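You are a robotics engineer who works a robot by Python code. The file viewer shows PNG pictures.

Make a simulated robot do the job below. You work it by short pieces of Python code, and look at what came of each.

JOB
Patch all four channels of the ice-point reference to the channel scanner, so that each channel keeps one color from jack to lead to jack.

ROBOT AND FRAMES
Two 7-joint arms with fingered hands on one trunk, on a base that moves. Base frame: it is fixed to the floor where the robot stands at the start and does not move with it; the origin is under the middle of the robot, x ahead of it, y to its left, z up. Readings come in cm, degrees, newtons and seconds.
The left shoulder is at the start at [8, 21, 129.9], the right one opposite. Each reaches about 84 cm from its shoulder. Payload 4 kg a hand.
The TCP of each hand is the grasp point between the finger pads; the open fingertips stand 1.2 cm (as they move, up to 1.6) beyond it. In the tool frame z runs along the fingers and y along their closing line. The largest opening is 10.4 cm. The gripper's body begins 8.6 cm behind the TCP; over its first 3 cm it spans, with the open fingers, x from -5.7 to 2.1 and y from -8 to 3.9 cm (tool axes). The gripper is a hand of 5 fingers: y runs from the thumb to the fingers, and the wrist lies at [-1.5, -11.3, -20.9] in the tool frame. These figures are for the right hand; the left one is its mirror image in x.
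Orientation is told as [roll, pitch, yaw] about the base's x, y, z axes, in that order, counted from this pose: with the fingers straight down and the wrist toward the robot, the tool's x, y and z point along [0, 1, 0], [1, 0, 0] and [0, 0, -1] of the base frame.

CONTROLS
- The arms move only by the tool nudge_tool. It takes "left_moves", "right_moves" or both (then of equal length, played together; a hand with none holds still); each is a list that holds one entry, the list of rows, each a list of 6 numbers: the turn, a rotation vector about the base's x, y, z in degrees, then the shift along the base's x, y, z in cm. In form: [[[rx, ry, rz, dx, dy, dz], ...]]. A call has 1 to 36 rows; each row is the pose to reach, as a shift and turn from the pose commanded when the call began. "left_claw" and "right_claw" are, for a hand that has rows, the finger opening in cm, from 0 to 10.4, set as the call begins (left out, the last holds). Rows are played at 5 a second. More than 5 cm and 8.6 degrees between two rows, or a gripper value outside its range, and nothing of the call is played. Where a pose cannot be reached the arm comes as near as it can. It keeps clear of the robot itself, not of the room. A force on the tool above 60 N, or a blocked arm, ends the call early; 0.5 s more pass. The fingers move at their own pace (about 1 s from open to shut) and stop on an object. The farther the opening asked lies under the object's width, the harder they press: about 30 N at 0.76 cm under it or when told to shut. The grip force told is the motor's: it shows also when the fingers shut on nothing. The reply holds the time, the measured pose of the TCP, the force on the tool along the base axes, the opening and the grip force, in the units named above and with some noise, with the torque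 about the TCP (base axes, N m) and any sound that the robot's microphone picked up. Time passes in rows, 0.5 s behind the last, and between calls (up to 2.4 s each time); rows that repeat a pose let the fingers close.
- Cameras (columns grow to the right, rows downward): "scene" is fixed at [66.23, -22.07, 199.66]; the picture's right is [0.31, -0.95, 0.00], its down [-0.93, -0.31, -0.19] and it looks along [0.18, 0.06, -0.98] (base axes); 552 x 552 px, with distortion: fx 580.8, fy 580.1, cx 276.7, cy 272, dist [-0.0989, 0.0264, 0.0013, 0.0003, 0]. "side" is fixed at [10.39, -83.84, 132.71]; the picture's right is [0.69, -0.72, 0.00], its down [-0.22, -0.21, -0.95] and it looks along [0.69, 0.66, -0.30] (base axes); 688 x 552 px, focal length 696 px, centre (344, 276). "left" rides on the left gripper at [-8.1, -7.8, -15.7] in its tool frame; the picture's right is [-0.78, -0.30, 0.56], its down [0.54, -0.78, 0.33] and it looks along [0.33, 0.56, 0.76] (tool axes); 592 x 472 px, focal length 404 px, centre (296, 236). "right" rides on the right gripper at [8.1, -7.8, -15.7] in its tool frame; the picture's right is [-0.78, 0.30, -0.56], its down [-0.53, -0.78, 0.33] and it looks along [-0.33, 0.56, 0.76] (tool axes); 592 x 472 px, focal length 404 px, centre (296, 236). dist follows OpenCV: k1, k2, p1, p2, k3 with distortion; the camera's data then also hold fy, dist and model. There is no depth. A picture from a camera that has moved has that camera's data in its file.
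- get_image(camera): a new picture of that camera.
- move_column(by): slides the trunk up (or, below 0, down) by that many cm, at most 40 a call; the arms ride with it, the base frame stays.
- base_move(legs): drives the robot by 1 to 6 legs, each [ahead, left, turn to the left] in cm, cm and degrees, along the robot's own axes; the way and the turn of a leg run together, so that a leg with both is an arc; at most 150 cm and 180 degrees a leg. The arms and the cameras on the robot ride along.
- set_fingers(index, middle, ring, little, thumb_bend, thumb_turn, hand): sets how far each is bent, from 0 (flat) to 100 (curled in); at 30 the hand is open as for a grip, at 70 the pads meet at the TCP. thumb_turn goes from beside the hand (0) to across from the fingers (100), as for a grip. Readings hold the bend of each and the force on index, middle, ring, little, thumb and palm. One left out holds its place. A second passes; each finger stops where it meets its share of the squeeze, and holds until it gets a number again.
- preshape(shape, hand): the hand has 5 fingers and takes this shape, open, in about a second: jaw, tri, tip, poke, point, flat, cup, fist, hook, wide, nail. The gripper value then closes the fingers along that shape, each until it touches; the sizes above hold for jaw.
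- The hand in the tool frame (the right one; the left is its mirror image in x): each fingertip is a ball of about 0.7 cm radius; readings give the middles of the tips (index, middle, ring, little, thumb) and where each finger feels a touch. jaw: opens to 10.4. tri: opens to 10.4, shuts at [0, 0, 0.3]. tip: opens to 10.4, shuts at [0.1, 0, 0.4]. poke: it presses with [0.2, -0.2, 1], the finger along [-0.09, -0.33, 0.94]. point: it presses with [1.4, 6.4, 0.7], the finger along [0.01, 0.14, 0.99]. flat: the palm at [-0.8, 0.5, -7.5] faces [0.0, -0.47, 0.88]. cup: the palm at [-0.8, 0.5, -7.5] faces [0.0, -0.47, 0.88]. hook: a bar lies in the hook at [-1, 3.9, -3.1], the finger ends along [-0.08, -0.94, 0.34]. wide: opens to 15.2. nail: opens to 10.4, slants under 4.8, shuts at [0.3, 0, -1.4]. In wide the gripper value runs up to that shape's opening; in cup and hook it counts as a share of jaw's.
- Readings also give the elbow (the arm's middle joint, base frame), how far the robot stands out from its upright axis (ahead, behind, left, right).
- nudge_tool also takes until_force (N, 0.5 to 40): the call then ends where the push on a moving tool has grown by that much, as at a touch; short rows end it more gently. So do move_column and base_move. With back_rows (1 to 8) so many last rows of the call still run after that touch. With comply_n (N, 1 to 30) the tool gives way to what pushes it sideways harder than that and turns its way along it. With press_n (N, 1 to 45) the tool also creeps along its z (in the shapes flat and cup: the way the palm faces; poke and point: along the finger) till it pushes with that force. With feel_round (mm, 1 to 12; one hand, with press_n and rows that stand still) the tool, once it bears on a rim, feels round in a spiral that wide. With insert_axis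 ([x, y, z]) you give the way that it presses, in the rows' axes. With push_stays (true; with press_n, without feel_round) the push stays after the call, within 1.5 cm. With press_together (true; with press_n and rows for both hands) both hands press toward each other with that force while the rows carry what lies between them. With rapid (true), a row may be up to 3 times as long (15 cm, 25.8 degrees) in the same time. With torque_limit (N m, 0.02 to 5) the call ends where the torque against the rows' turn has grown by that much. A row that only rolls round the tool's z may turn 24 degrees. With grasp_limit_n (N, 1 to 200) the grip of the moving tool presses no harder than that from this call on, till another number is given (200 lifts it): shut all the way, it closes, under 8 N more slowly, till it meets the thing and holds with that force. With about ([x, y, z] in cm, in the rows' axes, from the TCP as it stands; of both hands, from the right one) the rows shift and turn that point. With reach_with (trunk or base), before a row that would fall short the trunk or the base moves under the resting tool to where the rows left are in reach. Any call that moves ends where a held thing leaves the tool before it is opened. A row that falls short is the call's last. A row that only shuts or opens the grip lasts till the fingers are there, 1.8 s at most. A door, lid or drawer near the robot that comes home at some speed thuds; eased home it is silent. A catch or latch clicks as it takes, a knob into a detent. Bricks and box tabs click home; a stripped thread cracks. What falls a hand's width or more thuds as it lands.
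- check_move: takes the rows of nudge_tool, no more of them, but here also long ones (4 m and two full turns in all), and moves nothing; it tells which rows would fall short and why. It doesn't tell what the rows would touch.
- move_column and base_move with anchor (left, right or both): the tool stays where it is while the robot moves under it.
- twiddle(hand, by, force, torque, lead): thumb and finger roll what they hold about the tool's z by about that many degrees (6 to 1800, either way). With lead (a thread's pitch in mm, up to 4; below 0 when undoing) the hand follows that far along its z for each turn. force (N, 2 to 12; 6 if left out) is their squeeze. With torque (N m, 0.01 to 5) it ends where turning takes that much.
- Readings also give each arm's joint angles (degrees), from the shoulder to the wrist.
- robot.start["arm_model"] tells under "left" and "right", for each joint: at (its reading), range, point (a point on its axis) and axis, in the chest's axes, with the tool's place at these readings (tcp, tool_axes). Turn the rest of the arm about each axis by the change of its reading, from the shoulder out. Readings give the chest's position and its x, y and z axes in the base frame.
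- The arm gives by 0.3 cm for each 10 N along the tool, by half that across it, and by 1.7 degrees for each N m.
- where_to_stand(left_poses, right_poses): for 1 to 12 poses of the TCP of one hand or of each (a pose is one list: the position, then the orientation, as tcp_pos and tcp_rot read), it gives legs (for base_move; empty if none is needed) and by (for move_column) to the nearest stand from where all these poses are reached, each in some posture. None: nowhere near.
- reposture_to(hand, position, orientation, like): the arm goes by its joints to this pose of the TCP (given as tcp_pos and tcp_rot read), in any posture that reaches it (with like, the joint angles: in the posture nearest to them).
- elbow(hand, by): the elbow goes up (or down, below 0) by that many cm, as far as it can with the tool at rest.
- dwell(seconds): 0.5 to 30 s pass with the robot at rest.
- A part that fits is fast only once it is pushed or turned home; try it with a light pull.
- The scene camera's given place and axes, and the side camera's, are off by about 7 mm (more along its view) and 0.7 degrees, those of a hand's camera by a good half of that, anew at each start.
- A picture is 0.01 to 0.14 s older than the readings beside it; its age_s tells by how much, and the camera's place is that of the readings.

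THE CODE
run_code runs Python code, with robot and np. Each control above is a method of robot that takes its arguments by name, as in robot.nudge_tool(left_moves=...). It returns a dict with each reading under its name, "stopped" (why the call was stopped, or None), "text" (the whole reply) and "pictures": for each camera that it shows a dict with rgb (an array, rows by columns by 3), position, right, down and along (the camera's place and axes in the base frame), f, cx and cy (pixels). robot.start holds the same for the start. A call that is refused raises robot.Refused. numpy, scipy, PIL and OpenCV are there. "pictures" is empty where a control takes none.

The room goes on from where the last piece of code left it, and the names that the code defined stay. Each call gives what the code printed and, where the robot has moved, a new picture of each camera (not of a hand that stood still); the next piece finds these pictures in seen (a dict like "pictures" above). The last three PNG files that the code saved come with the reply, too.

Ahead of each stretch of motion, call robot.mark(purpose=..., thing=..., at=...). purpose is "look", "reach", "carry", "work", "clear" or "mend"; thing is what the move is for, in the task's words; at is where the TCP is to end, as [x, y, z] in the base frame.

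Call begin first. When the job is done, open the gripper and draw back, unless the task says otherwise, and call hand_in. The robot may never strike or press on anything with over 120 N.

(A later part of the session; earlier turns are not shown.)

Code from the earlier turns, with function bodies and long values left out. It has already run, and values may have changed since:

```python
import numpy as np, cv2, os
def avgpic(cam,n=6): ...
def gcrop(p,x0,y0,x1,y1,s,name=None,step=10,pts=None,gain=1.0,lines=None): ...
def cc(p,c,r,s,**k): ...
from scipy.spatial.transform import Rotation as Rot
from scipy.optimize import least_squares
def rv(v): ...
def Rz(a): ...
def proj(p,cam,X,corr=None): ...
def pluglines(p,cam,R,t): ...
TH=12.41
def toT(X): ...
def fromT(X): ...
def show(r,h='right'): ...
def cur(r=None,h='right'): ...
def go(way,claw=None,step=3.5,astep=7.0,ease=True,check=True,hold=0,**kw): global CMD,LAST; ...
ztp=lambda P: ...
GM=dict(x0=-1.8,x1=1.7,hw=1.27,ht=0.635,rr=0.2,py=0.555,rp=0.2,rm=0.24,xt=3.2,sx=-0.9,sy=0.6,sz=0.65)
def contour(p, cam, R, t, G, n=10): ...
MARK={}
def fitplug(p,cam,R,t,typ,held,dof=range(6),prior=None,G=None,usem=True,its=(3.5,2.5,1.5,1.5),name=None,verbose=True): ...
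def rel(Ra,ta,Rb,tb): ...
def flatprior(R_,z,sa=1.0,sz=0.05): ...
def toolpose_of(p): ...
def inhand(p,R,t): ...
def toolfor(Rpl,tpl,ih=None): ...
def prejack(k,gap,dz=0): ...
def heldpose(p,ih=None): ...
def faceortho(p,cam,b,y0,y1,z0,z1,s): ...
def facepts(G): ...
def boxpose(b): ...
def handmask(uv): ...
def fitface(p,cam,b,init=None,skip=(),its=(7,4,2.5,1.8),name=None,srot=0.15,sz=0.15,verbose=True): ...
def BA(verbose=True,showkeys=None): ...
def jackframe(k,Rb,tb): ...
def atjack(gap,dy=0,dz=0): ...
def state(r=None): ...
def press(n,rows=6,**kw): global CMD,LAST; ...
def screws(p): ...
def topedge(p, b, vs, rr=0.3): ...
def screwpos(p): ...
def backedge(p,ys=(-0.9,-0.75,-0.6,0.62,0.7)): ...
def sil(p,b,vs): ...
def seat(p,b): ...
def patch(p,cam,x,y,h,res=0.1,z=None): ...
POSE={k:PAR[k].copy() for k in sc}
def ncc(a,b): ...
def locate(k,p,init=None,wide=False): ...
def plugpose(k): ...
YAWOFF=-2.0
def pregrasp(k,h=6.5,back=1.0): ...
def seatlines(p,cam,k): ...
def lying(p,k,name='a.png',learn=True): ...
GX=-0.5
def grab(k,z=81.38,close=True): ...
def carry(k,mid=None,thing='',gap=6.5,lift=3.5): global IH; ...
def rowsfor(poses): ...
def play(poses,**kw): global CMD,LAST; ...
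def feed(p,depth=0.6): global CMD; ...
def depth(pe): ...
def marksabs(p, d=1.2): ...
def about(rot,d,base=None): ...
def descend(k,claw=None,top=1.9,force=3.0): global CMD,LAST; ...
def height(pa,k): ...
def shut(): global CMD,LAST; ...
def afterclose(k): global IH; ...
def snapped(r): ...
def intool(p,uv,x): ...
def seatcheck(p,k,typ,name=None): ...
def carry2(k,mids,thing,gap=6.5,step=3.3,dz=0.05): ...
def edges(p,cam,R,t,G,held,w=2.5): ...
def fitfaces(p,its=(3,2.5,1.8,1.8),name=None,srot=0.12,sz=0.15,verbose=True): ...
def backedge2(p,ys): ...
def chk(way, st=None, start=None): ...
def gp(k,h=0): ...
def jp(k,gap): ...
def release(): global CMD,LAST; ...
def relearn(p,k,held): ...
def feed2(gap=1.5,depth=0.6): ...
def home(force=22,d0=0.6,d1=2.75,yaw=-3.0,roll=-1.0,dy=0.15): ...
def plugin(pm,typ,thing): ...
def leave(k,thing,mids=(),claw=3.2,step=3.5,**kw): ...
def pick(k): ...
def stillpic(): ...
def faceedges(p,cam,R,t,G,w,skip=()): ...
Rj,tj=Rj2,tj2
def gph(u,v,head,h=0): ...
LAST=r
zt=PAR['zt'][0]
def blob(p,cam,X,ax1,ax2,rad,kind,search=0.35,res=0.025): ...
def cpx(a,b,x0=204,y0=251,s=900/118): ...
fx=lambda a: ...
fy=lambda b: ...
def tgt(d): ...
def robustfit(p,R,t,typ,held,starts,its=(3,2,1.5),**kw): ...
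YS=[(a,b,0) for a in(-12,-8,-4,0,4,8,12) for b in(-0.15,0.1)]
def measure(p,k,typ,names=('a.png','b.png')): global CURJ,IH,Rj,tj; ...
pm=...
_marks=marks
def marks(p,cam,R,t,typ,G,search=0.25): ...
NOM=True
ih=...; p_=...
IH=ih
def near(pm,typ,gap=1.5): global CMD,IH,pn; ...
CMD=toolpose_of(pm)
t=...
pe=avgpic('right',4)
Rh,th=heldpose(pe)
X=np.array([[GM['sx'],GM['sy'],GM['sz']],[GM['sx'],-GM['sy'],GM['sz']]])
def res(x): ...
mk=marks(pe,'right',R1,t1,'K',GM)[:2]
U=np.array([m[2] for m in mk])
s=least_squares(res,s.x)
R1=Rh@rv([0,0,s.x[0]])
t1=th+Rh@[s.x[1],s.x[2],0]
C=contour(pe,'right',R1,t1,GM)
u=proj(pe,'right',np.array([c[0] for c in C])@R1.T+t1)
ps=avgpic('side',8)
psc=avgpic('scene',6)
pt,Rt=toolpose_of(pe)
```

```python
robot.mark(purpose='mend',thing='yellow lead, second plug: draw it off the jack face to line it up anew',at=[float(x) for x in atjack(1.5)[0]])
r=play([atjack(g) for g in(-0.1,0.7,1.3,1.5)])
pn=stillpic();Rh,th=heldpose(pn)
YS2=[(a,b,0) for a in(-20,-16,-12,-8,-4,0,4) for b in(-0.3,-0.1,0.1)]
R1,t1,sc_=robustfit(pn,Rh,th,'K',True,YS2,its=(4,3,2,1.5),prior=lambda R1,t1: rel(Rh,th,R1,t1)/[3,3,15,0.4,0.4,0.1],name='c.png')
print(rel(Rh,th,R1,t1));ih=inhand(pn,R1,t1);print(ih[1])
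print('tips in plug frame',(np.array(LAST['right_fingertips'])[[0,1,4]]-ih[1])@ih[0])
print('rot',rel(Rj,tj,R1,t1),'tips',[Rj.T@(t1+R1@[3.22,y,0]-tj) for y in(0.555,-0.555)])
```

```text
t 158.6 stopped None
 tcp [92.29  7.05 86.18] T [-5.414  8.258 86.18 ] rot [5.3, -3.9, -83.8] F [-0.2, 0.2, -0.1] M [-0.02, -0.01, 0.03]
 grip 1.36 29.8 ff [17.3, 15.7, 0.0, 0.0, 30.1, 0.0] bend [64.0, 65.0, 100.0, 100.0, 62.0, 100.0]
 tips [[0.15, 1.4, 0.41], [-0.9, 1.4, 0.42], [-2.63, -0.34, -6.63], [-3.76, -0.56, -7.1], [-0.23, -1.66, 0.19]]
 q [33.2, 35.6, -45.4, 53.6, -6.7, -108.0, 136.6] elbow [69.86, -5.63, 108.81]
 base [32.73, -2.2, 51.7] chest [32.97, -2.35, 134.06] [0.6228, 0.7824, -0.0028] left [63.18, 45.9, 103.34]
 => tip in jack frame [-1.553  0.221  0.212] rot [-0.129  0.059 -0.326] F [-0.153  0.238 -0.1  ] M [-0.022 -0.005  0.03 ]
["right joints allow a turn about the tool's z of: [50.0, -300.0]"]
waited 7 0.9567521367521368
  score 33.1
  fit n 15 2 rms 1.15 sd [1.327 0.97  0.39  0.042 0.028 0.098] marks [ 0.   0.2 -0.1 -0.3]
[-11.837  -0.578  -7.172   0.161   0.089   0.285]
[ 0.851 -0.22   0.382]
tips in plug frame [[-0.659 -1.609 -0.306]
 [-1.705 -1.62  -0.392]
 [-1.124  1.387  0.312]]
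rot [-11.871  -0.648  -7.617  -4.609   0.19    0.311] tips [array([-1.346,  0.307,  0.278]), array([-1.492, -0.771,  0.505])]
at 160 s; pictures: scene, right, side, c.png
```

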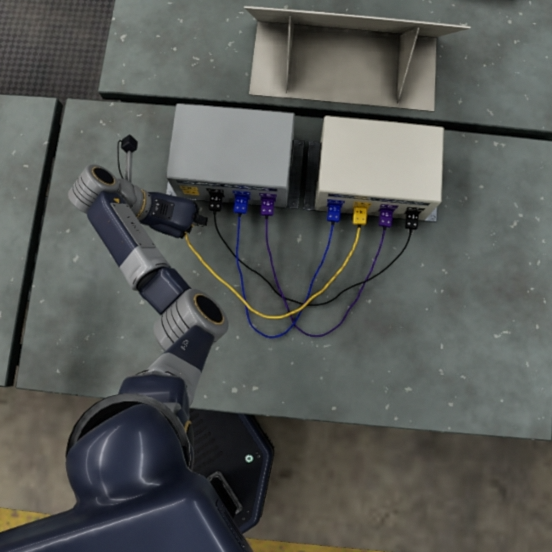

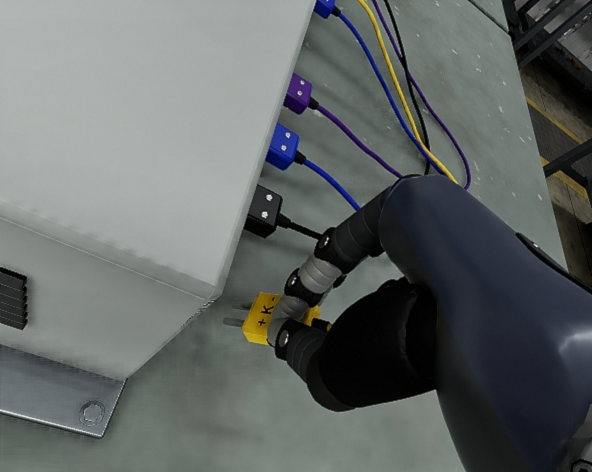

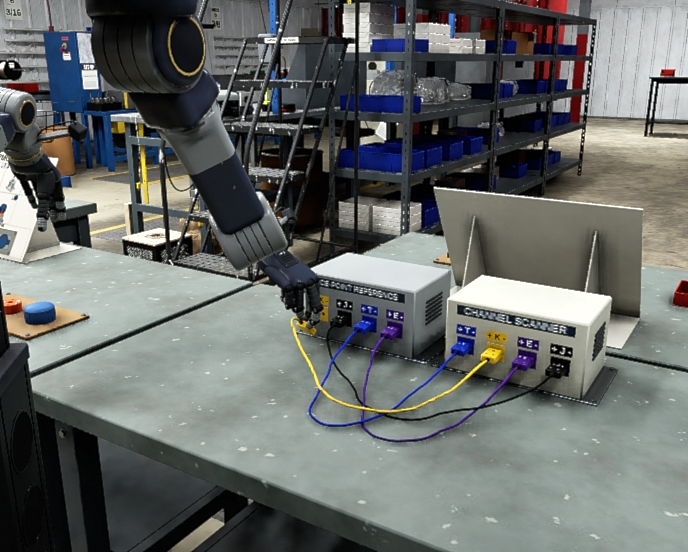

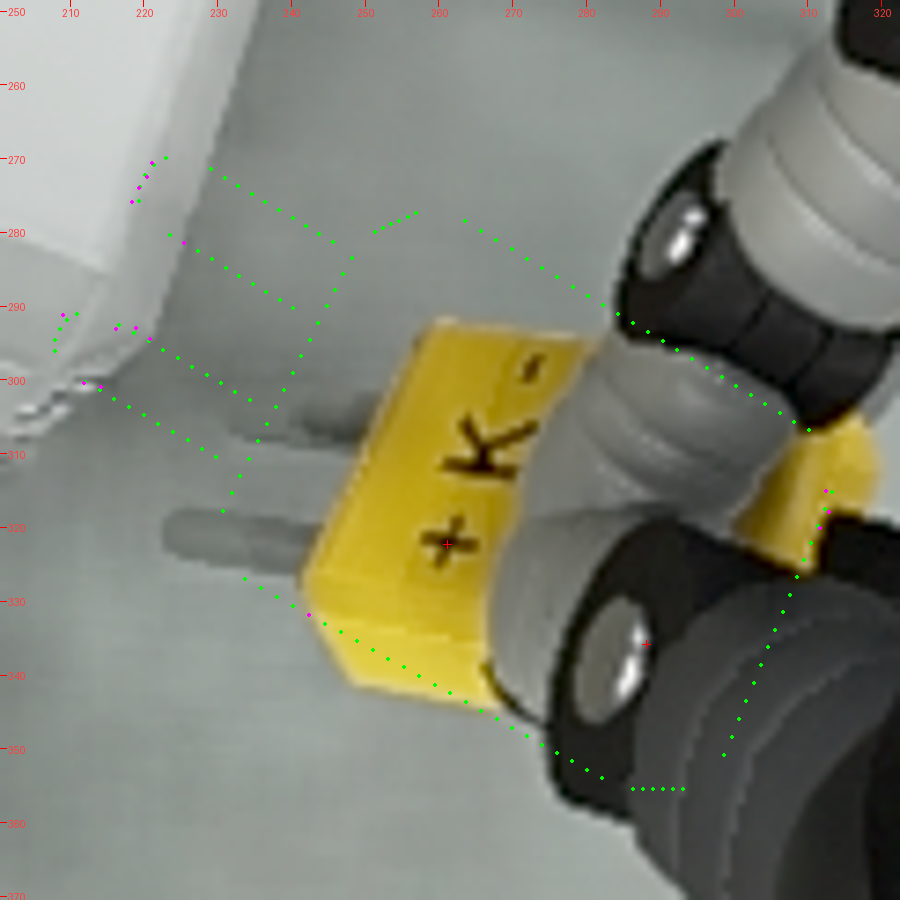

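```python
ps=avgpic('side',8);gcrop(ps,270,280,360,360,11,'a.png',gain=1.5)
pe=avgpic('right',4);gcrop(pe,200,220,400,420,5,'b.png',gain=1.8)
psc=avgpic('scene',6);gcrop(psc,150,170,240,260,10,'c.png',gain=1.8)
g=robot.get_image(camera='right');print({k:v for k,v in g.items() if k.startswith('right_') or k=='time'});print(g['text'][:600])
```

```text
{}
taken
at 160 s; pictures: a.png, b.png, c.png
```

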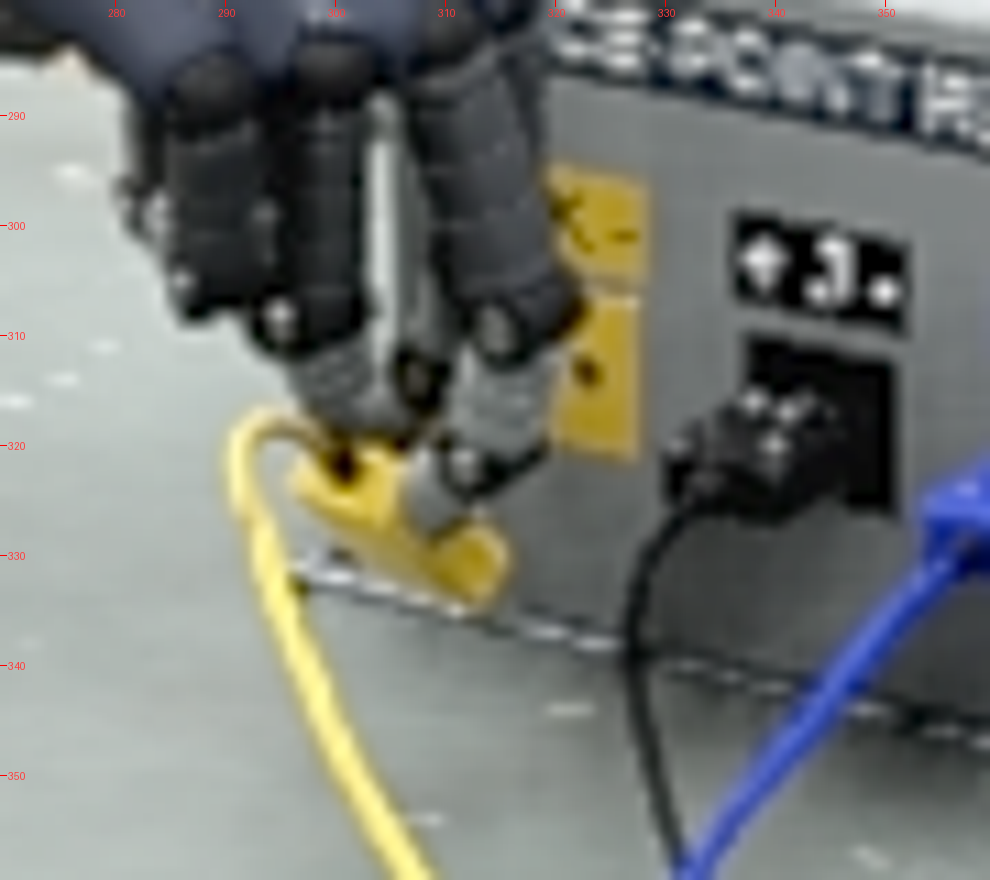

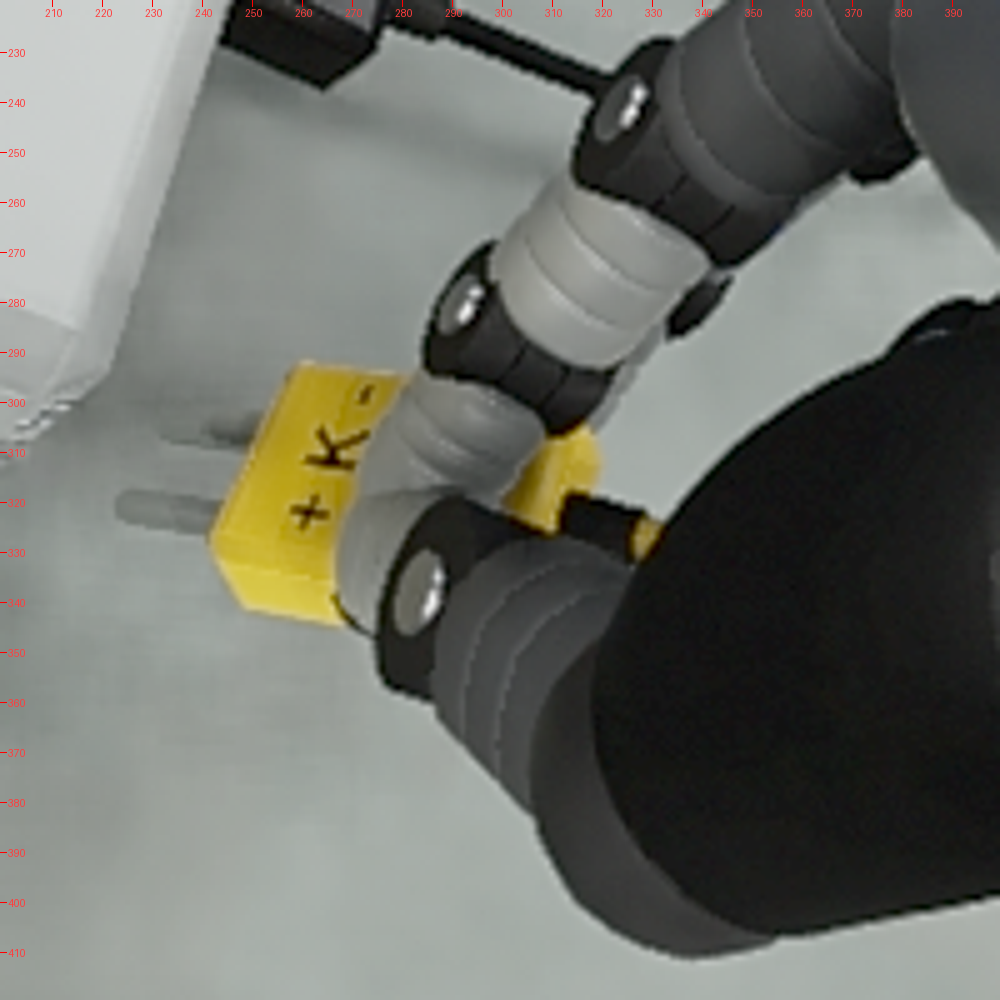

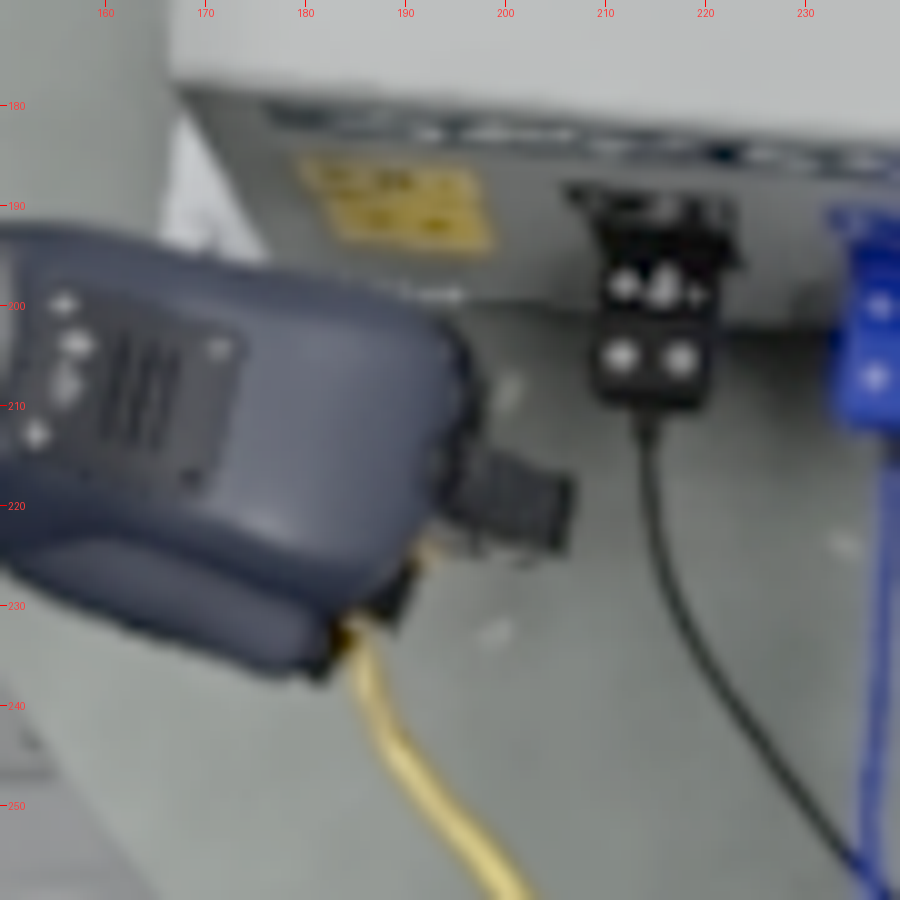

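```python
Rh,th=heldpose(pe)
X=np.array([[*MARK['K']['p'],GM['ht']],[*MARK['K']['m'],GM['ht']],[3.05,0.555,0],[3.0,-0.555,0],[-1.76,0,0],[-2.4,0,0],[1.6,-1.17,0.58],[1.6,1.17,0.58],[1.6,1.17,-0.58]])
U=np.array([[261,322.3],[272.6,298.4],[225,320.5],[234,305.5],[312.5,322],[326,326.5],[259.5,292.3],[242,327.5],[248.7,340.3]])
Xs=np.array([[-2.0,0,0],[1.6,-1.17,0.58],[1.6,-1.17,-0.58]]);Us=np.array([[300.8,321.5],[315.8,331],[313.3,334.5]])
def res(x):
    R1=Rh@rv(x[:3]);t1=th+Rh@x[3:]
    return np.r_[(proj(pe,'right',X@R1.T+t1)-U).ravel(),(proj(ps,'side',Xs@R1.T+t1)-Us).ravel()*1.5]
s=least_squares(res,[0,30,0,0,0,-1]);print(s.x,s.fun.round(1))
R1=Rh@rv(s.x[:3]);t1=th+Rh@s.x[3:]
print('centre T',toT(t1),'rpy',Rot.from_matrix(Rz(TH).T@R1).as_euler('xyz',degrees=True))
for n,x in(('tip+',[3.2,.555,0]),('tip-',[3.2,-.555,0]),('front low L',[1.68,1.24,-.64]),('front low R',[1.68,-1.24,-.64]),('back low L',[-1.76,1.24,-.64]),('back low R',[-1.76,-1.24,-.64])): print(n,toT(t1+R1@x))
pt,Rt=toolpose_of(pe);print('tcp',toT(pt))
gcrop(pe,200,260,350,380,7,'a.png',gain=1.8,lines=pluglines(pe,'right',R1,t1));gcrop(ps,280,300,340,350,14,'b.png',gain=1.5,lines=pluglines(ps,'side',R1,t1))
```

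```text
[ 7.585 46.329 -8.313 -0.833 -0.488 -0.913] [ 1.4 -0.9  0.8  0.3  0.5  0.6  0.6 -0.7  0.3  1.7 -1.1 -1.2 -1.3 -0.5 -0.7  0.3 -0.5  0.5  0.3  0.   0.4 -1.3 -0.8  1.1]
centre T [[-5.529  7.651 84.475]] rpy [ 5.158 46.494 -7.069]
tip+ [[-3.24   7.923 82.189]]
tip- [[-3.447  6.834 82.12 ]]
front low L [[-4.602  8.839 82.894]]
front low R [[-5.065  6.405 82.741]]
back low L [[-6.952  9.132 85.389]]
back low R [[-7.414  6.698 85.235]]
tcp [[-5.435  8.119 85.988]]
at 160 s; pictures: a.png, b.png
```

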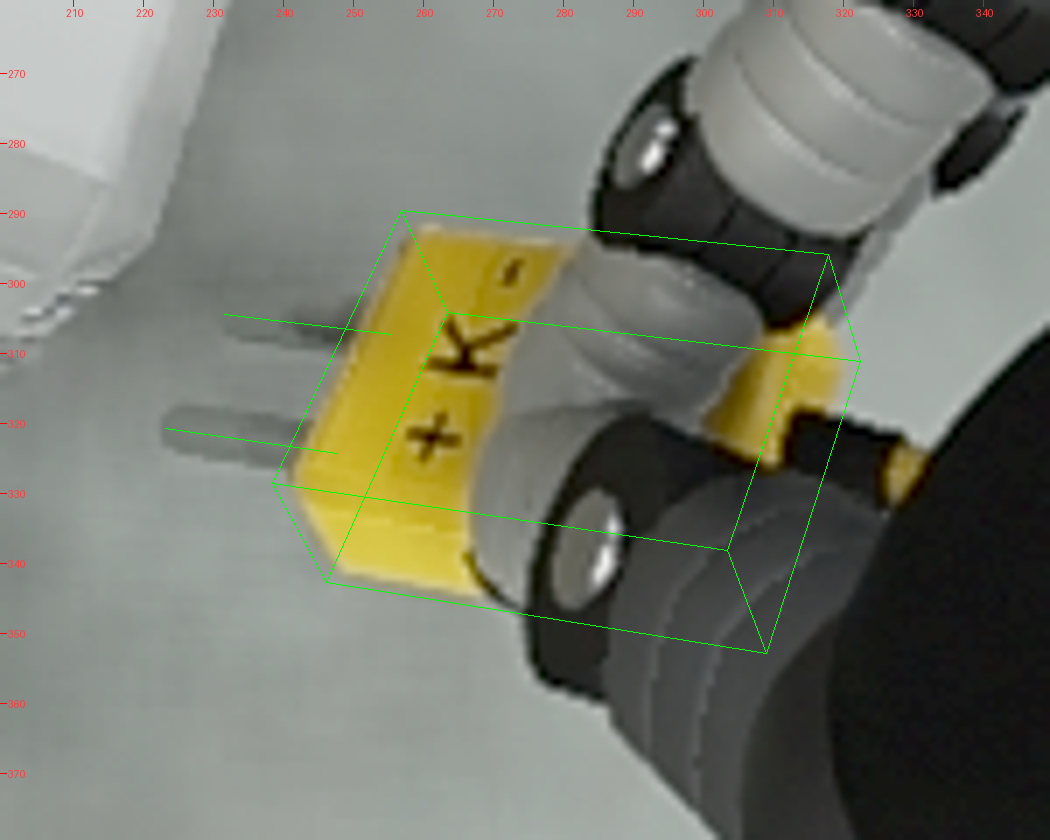

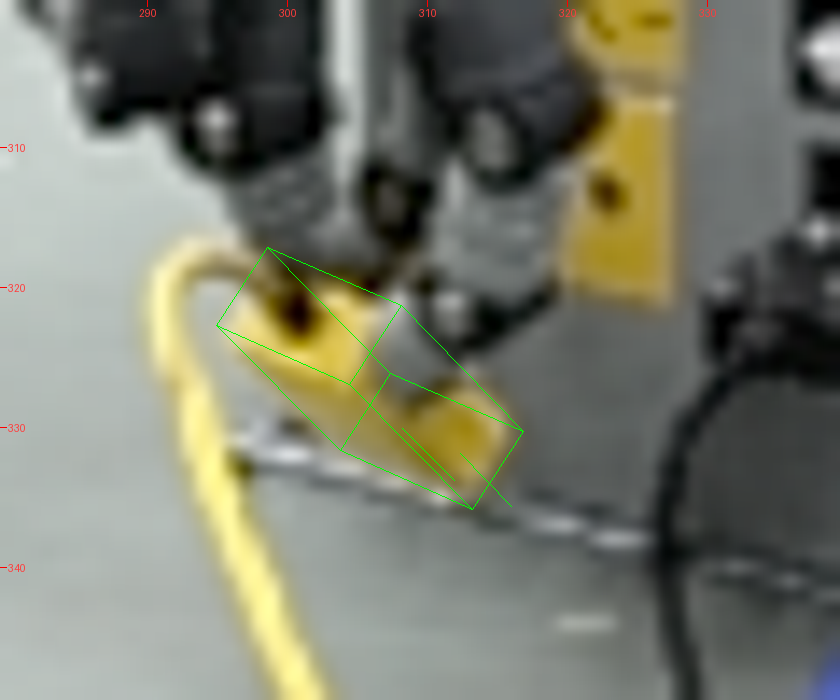

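```python
p0,Ra=CMD
robot.mark(purpose='mend',thing='yellow lead, second plug: lay it on the table for a fresh grip',at=[float(x) for x in fromT([-13.5,9.5,82.7])])
r=go([(fromT([-8,8.6,84.7]),Ra),(fromT([-11,9.2,83.6]),Ra),(fromT([-13.5,9.5,82.7]),Ra)],step=1.2,until_force=6)
ps=avgpic('side',4);gcrop(ps,240,290,340,370,9,'a.png',gain=1.4)
pe=avgpic('right',2);gcrop(pe,190,230,390,430,5,'b.png',gain=1.6)
```

```text
rows 9 err [-0.186  0.065  0.21 ] [-0.127 -0.07  -0.32 ]
t 164.2 stopped None
 tcp [83.94  6.59 82.91] T [-13.668   9.603  82.91 ] rot [5.4, -3.9, -83.8] F [-0.2, -0.2, 1.2] M [0.03, -0.03, 0.0]
 grip 0.87 29.9 ff [0.0, 16.0, 0.0, 0.0, 22.4, 0.1] bend [74.0, 61.0, 100.0, 100.0, 66.0, 100.0]
 tips [[0.53, -0.04, -0.11], [-0.81, 1.63, 0.55], [-2.63, -0.34, -6.63], [-3.76, -0.56, -7.1], [0.21, -0.74, 0.06]]
 q [33.2, 23.1, -47.2, 63.8, -11.5, -110.5, 142.9] elbow [64.69, -7.53, 105.79]
 base [32.73, -2.2, 51.7] chest [33.17, -2.23, 134.09] [0.6228, 0.7824, -0.0024] left [63.15, 45.91, 103.36]
at 164 s; pictures: scene, right, side, a.png, b.png
```

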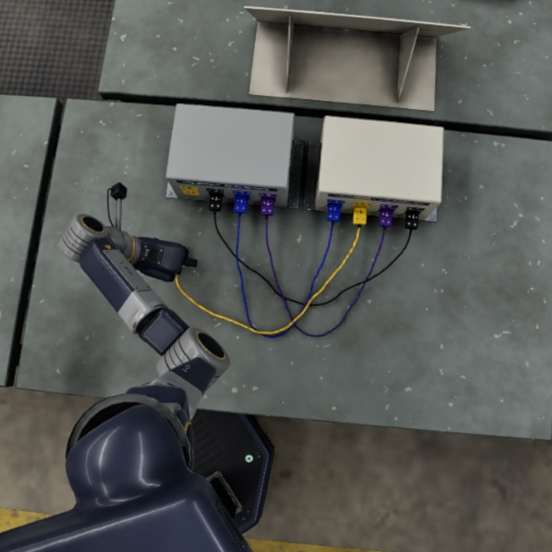

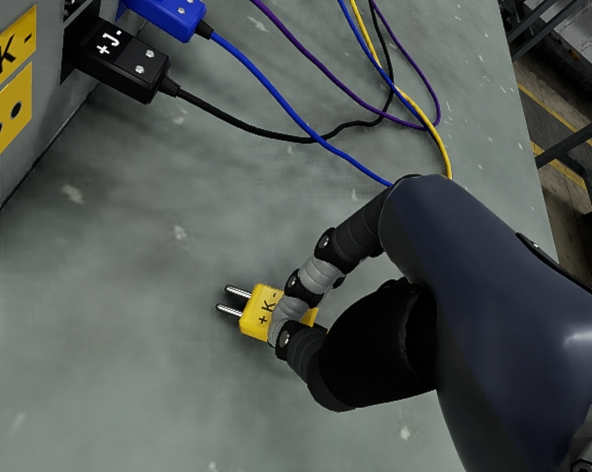

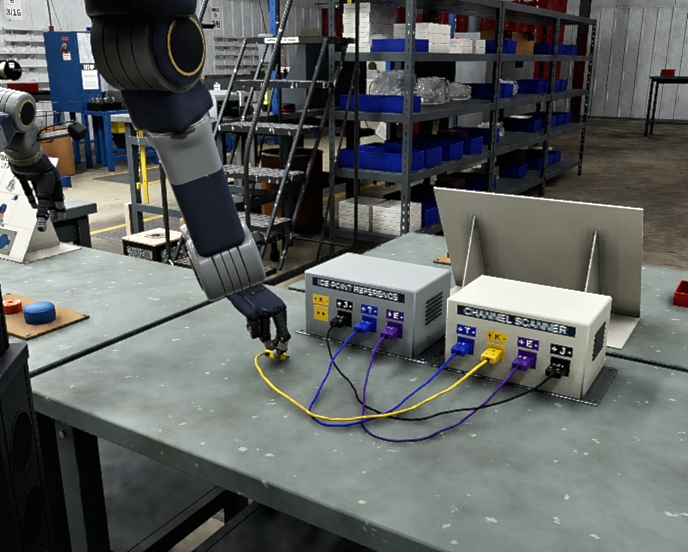

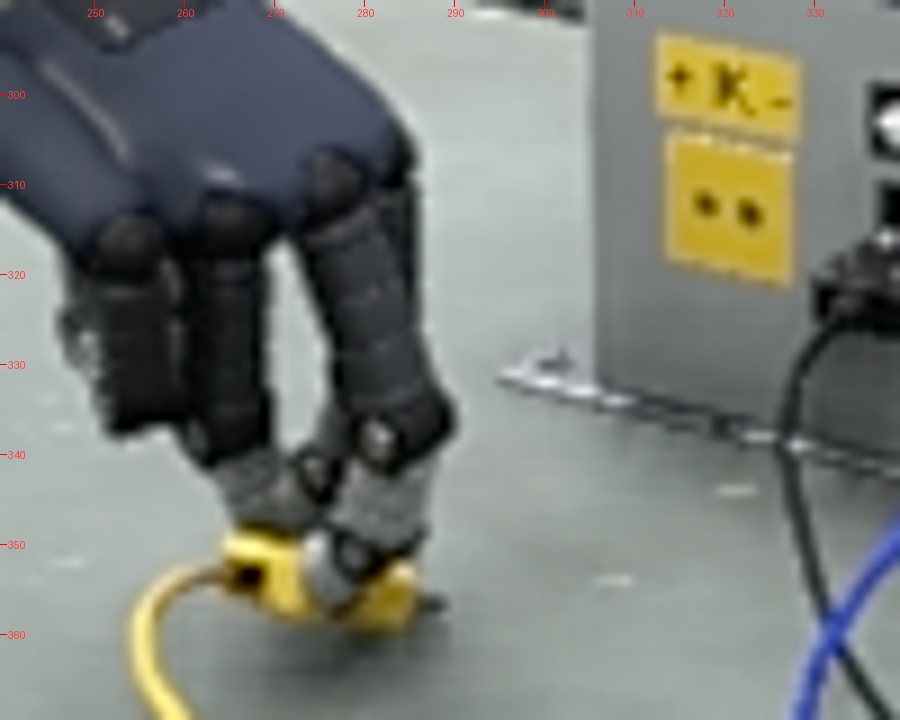

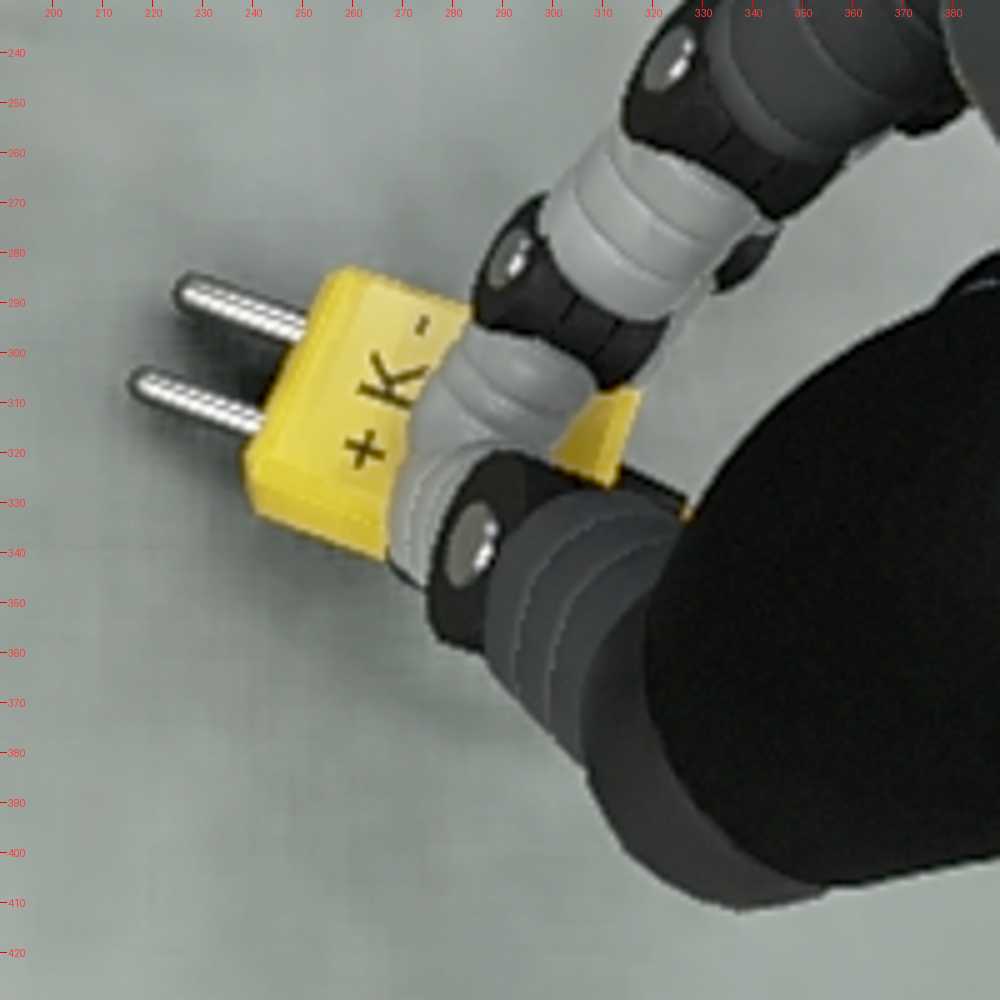

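```python
p0,Ra=CMD
r=robot.nudge_tool(right_moves=[rowsfor([(p0+[0,0,-0.4],Ra),(p0+[0,0,-0.4],Ra),(p0+[0,0,0.1],Ra),(p0+[0,0,0.55],Ra)])],right_claw=3.9);LAST=r;CMD=(p0+[0,0,0.55],Ra);show(r)
NOM=False
pg=stillpic();gcrop(pg,190,230,390,430,5,'b.png',gain=1.6)
q=fromT([-13.3,9.3,0]);POSE['K2']=np.array([q[0],q[1],TH-2])
Rp,tp=plugpose('K2')
R1,t1,sc_=robustfit(pg,Rp,tp,'K',False,[(a,b,c_) for a in(-12,-6,0,6,12,18) for b in(-0.8,-0.4,0,0.4) for c_ in(-0.6,-0.2,0.2,0.6)],dof=[2,3,4],name='a.png')
print(rel(Rp,tp,R1,t1))
```

```text
t 165.5 stopped None
 tcp [84.05  6.76 83.39] T [-13.524   9.746  83.39 ] rot [5.3, -3.9, -83.8] F [-0.1, -0.6, -0.6] M [-0.01, 0.01, -0.01]
 grip 3.8 0.1 ff [0.1, 0.1, 0.0, 0.1, 0.1, 0.0] bend [55.0, 55.0, 96.0, 97.0, 56.0, 100.0]
 tips [[0.9, 2.73, 0.42], [-0.9, 2.73, 0.37], [-2.46, -0.66, -5.64], [-3.71, -0.7, -6.36], [-0.05, -2.82, 0.26]]
 q [33.4, 23.0, -47.0, 64.9, -11.8, -111.4, 142.3] elbow [64.52, -7.41, 105.76]
 base [32.73, -2.2, 51.7] chest [33.18, -2.23, 134.09] [0.6228, 0.7823, -0.0025] left [63.15, 45.9, 103.37]
waited 2 1.2185470085470085
  score 35.2
  fit n 49 1 rms 1.18 sd [0.332 0.01  0.008] marks [0.2 0.6]
[ 0.     0.    -0.245 -0.319  0.244  0.   ]
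at 165 s; pictures: scene, right, side, b.png, a.png
```

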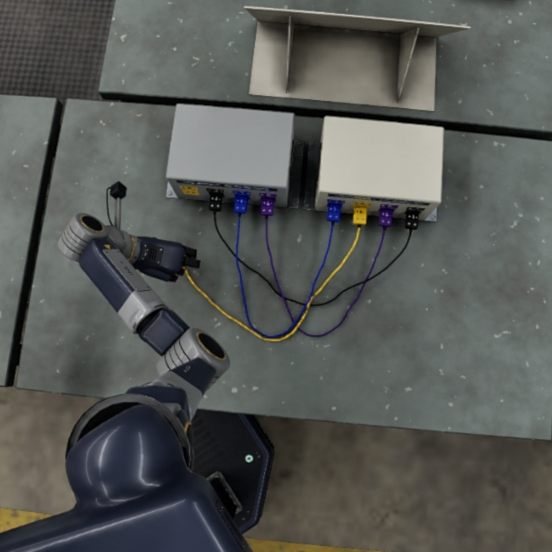

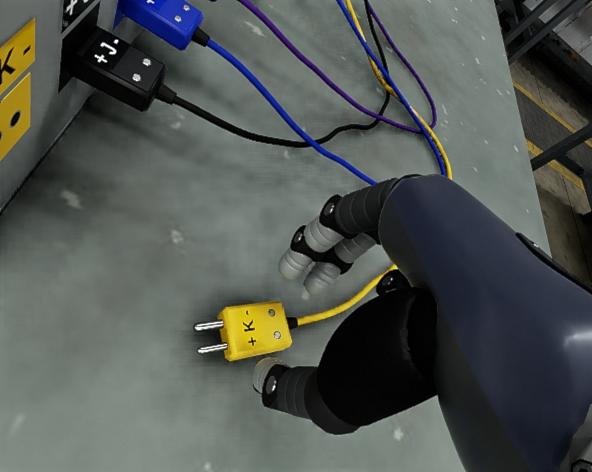

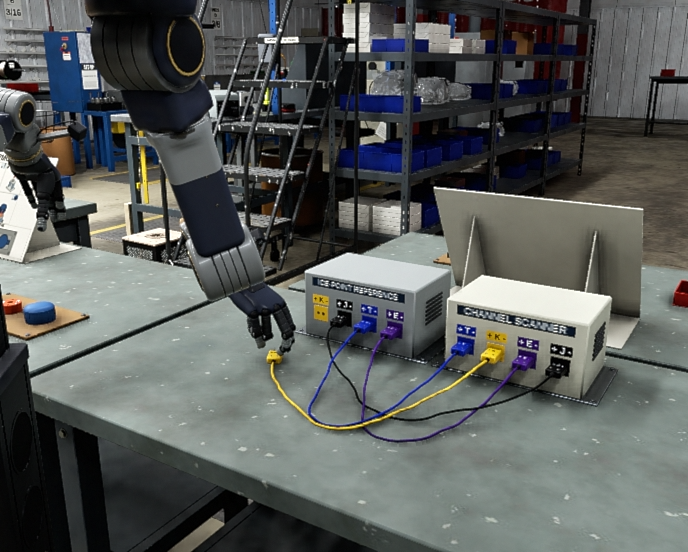

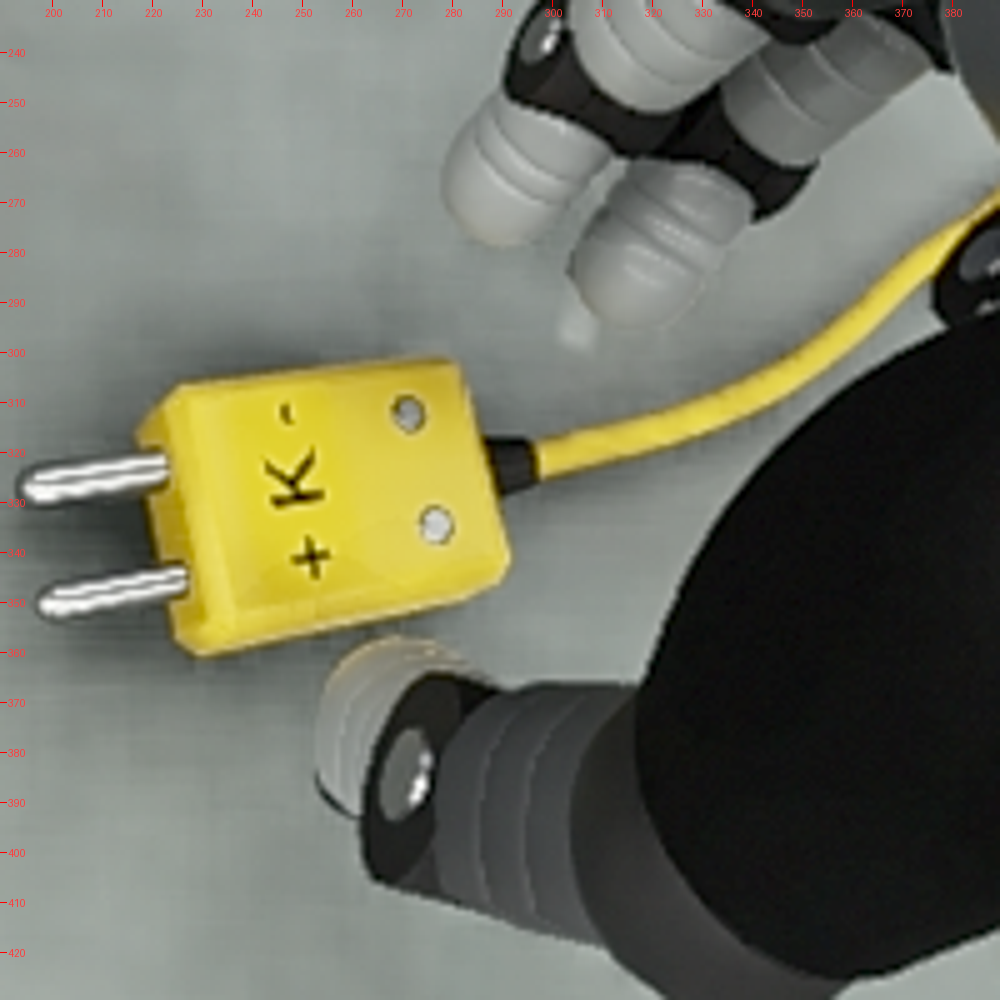

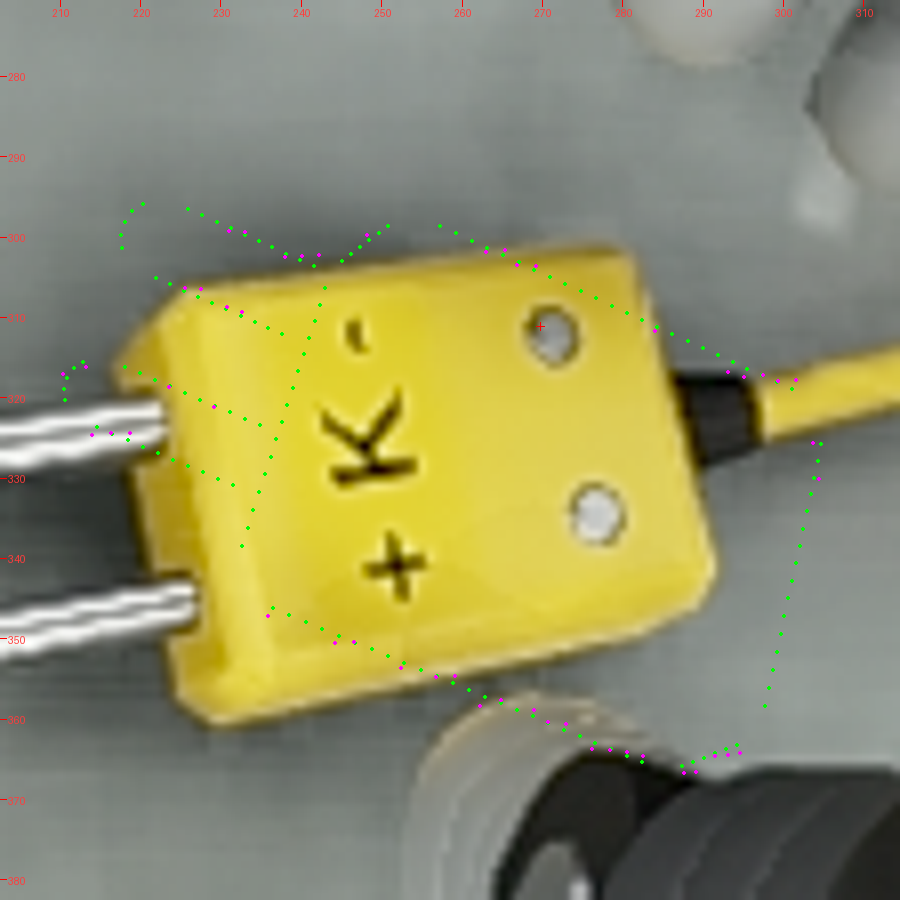

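```python
X=np.array([[GM['sx'],GM['sy'],GM['sz']],[GM['sx'],-GM['sy'],GM['sz']],[*MARK['K']['p'],GM['ht']],[*MARK['K']['m'],GM['ht']]])
U=np.array([[276.7,334.5],[271.2,312.2],[251.7,341],[246.7,312.3]])
def res(x): return (proj(pg,'right',X@Rz(x[2]).T+[x[0],x[1],zt+0.635])-U).ravel()
s=least_squares(res,POSE['K2']+[0,0,30]);print(s.x,s.fun.round(1));POSE['K2']=s.x.copy()
Rp,tp=plugpose('K2')
R1,t1=fitplug(pg,'right',Rp,tp,'K',False,dof=[2,3,4],its=(2.5,2,1.5),name='a.png');print(rel(Rp,tp,R1,t1))
POSE['K2']=np.array([t1[0],t1[1],np.degrees(np.arctan2(R1[1,0],R1[0,0]))]);print(POSE['K2'],toT(t1),POSE['K2'][2]-TH)
R2,t2=fitplug(pg,'right',R1,t1,'K',False,its=(2,1.5));print('free fit',rel(R1,t1,R2,t2))
print('GX',GX,'YAWOFF',YAWOFF)
print('pic - cmd',toolpose_of(pg)[0]-CMD[0])
print(robot.check_move(right_moves=[rowsfor([gp('K2',2),gp('K2',0),gp('K2',3),prejack('iK',4),prejack('iK',-2.7)])])['text'])
```

```text
[84.833  6.912 41.653] [ 0.1  0.1  0.   0.   0.1 -0.1 -0.2 -0. ]
  fit n 87 4 rms 0.71 sd [0.174 0.005 0.004] marks [ 0.6  1.4  1.1  0.6 -0.7  0.1  0.5 -0.1]
[ 0.     0.    -0.412 -0.006  0.01   0.   ]
[84.822  6.916 41.241] [[-12.736   9.732  80.624]] 28.83099772636199
  fit n 87 4 rms 0.56 sd [0.463 0.615 0.205 0.033 0.011 0.054] marks [ 1.8  0.7  0.5 -0.2  0.5 -0.7 -0.2 -1.4]
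free fit [ 1.008 -0.876  0.062  0.082  0.031  0.143]
GX -0.5 YAWOFF -2.0
pic - cmd [-0.07   0.119 -0.022]
every row is in reach
right fingertips at the last pose, as now bent (base frame): [[97.5, 5.2, 86.0], [95.7, 5.0, 85.8], [93.2, 8.5, 91.4], [91.9, 8.5, 92.0], [96.0, 10.6, 85.6]]
at 165 s; pictures: scene, side, a.png
```

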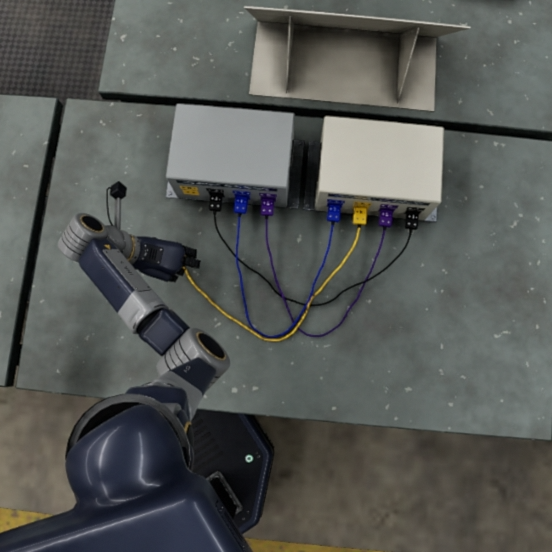

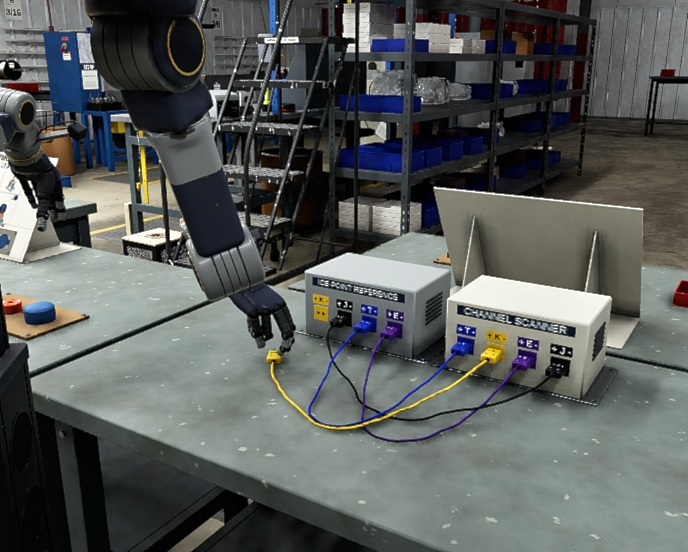

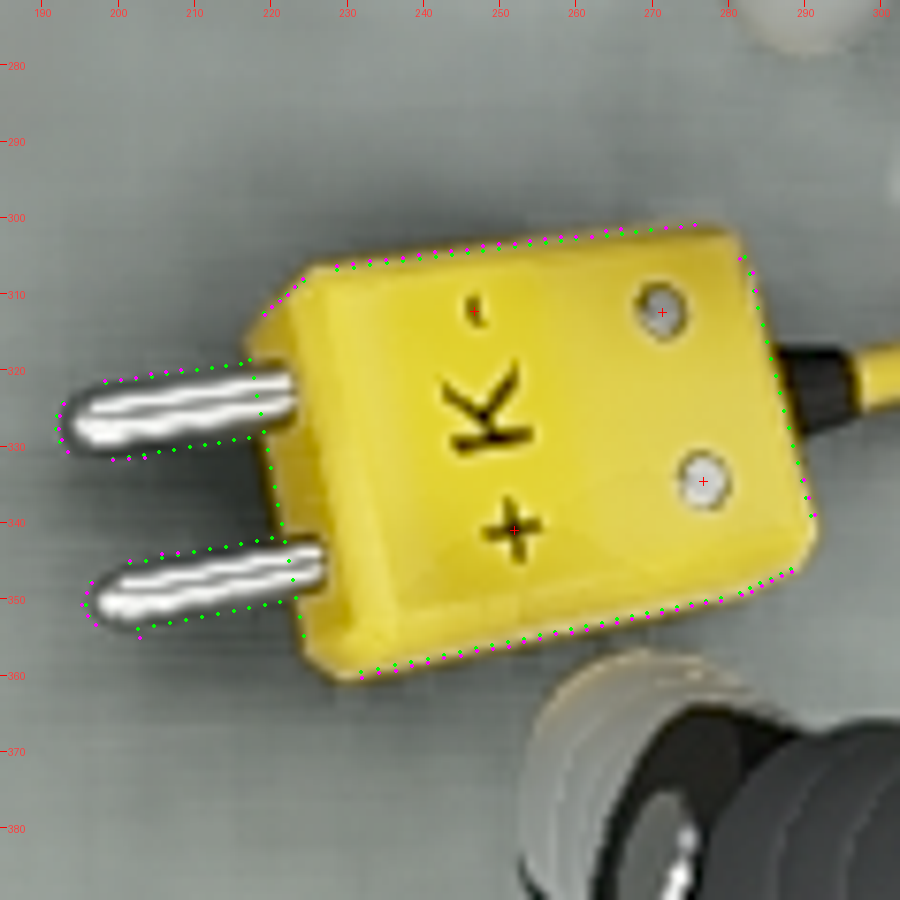

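```python
GX=-0.42;CMD=toolpose_of(pg)
def shut():
    global LAST,CMD
    r=robot.nudge_tool(right_moves=[[[0,0,0,0,0,0.0],[0,0,0,0,0,-0.01],[0,0,0,0,0,-0.02]]],right_claw=0,grasp_limit_n=18);LAST=r;show(r)
    return 1.2<r['right_grip_width']<2.6 and min(r['right_finger forces'][:2])>4
def pick(k):
    r=descend(k,claw=3.9 if LAST['right_grip_width']<3.6 else None)
    pa=avgpic('right',2);R1,t1=height(pa,k);pt,Rt=toolpose_of(pa);q=R1.T@(pt-t1)
    if not r['stopped'] or q[2]>0.62 or abs(q[1])>0.35 or abs(q[0]-GX)>0.17: print('check first');return False
    if shut(): afterclose(k);return True
    return False
robot.mark(purpose='mend',thing='yellow lead, second plug: grip it anew',at=[float(x) for x in gp('K2')[0]])
ok=pick('K2');print(ok)
if ok: print('tips in plug frame',(np.array(LAST['right_fingertips'])[[0,1,4]]-IH[1])@IH[0])
```

```text
t 168.8 stopped stopped in row 14 (right hand): the force on the tool changed by as much as was asked; the commanded pose now lies on the row's line, as far along as the tool got
 tcp [84.48  6.62 81.29] T [-13.134   9.517  81.29 ] rot [6.9, -1.9, -50.6] F [0.8, 0.7, -1.0] M [0.0, 0.01, -0.02]
 grip 4.01 0.1 ff [0.0, 0.0, 0.0, 0.0, 0.0, 0.1] bend [55.0, 55.0, 95.0, 96.0, 53.0, 100.0]
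 tips [[0.93, 2.66, 0.42], [-0.9, 2.73, 0.37], [-2.52, -0.7, -5.56], [-3.53, -0.69, -6.17], [0.01, -2.74, 0.14]]
 q [54.9, 6.2, -58.7, 78.2, -33.9, -87.4, 111.3] elbow [56.76, -11.24, 103.69]
 base [32.73, -2.2, 51.7] chest [33.19, -2.24, 134.05] [0.6228, 0.7823, -0.0025] left [63.19, 45.99, 103.35]
  fit n 102 4 rms 0.58 sd [0.465 0.33  0.206 0.015 0.018 0.037] marks [ 0.8  1.7  0.9  1.1 -0.8  0.7 -0.  -0.7]
tcp in plug frame [-0.438 -0.071  0.46 ] yaw -1.722937866685124 
 tips [[0.44072585394885744, -2.773759093810588, 0.2627046261541322], [-1.3840209175959963, -2.7867439964858916, 0.10165187101148497], [-0.3166517068264907, 2.658938207686816, 0.2081001607930194]]
t 170.7 stopped None
 tcp [84.42  6.73 81.33] T [-13.169   9.637  81.33 ] rot [6.9, -1.9, -50.7] F [0.2, -0.7, 0.4] M [0.02, 0.01, 0.01]
 grip 1.76 17.8 ff [9.9, 7.6, 0.0, 0.0, 17.3, 0.0] bend [63.0, 63.0, 100.0, 100.0, 62.0, 100.0]
 tips [[0.88, 1.48, 0.36], [-0.94, 1.72, 0.41], [-2.41, -0.59, -6.34], [-3.61, -0.72, -6.85], [-0.01, -1.96, 0.35]]
 q [54.8, 6.2, -58.8, 78.1, -33.9, -87.3, 111.5] elbow [56.76, -11.24, 103.69]
 base [32.73, -2.2, 51.7] chest [33.15, -2.25, 134.05] [0.6229, 0.7823, -0.0022] left [63.15, 45.98, 103.36]
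  fit n 49 4 rms 0.48 sd [0.571 0.471 0.238 0.021 0.025 0.049] marks [ 0.3  1.6  0.1 -0.1 -0.1  0.3 -0.  -0.8]
[ 0.305 -0.175  2.906 -0.047  0.08   0.09 ] IH [ 0.329 -0.186  0.561]
True
tips in plug frame [[ 0.382 -1.694  0.329]
 [-1.434 -1.79   0.075]
 [-0.21   1.804  0.101]]
at 171 s; pictures: scene, right, side, a.png, c.png
```

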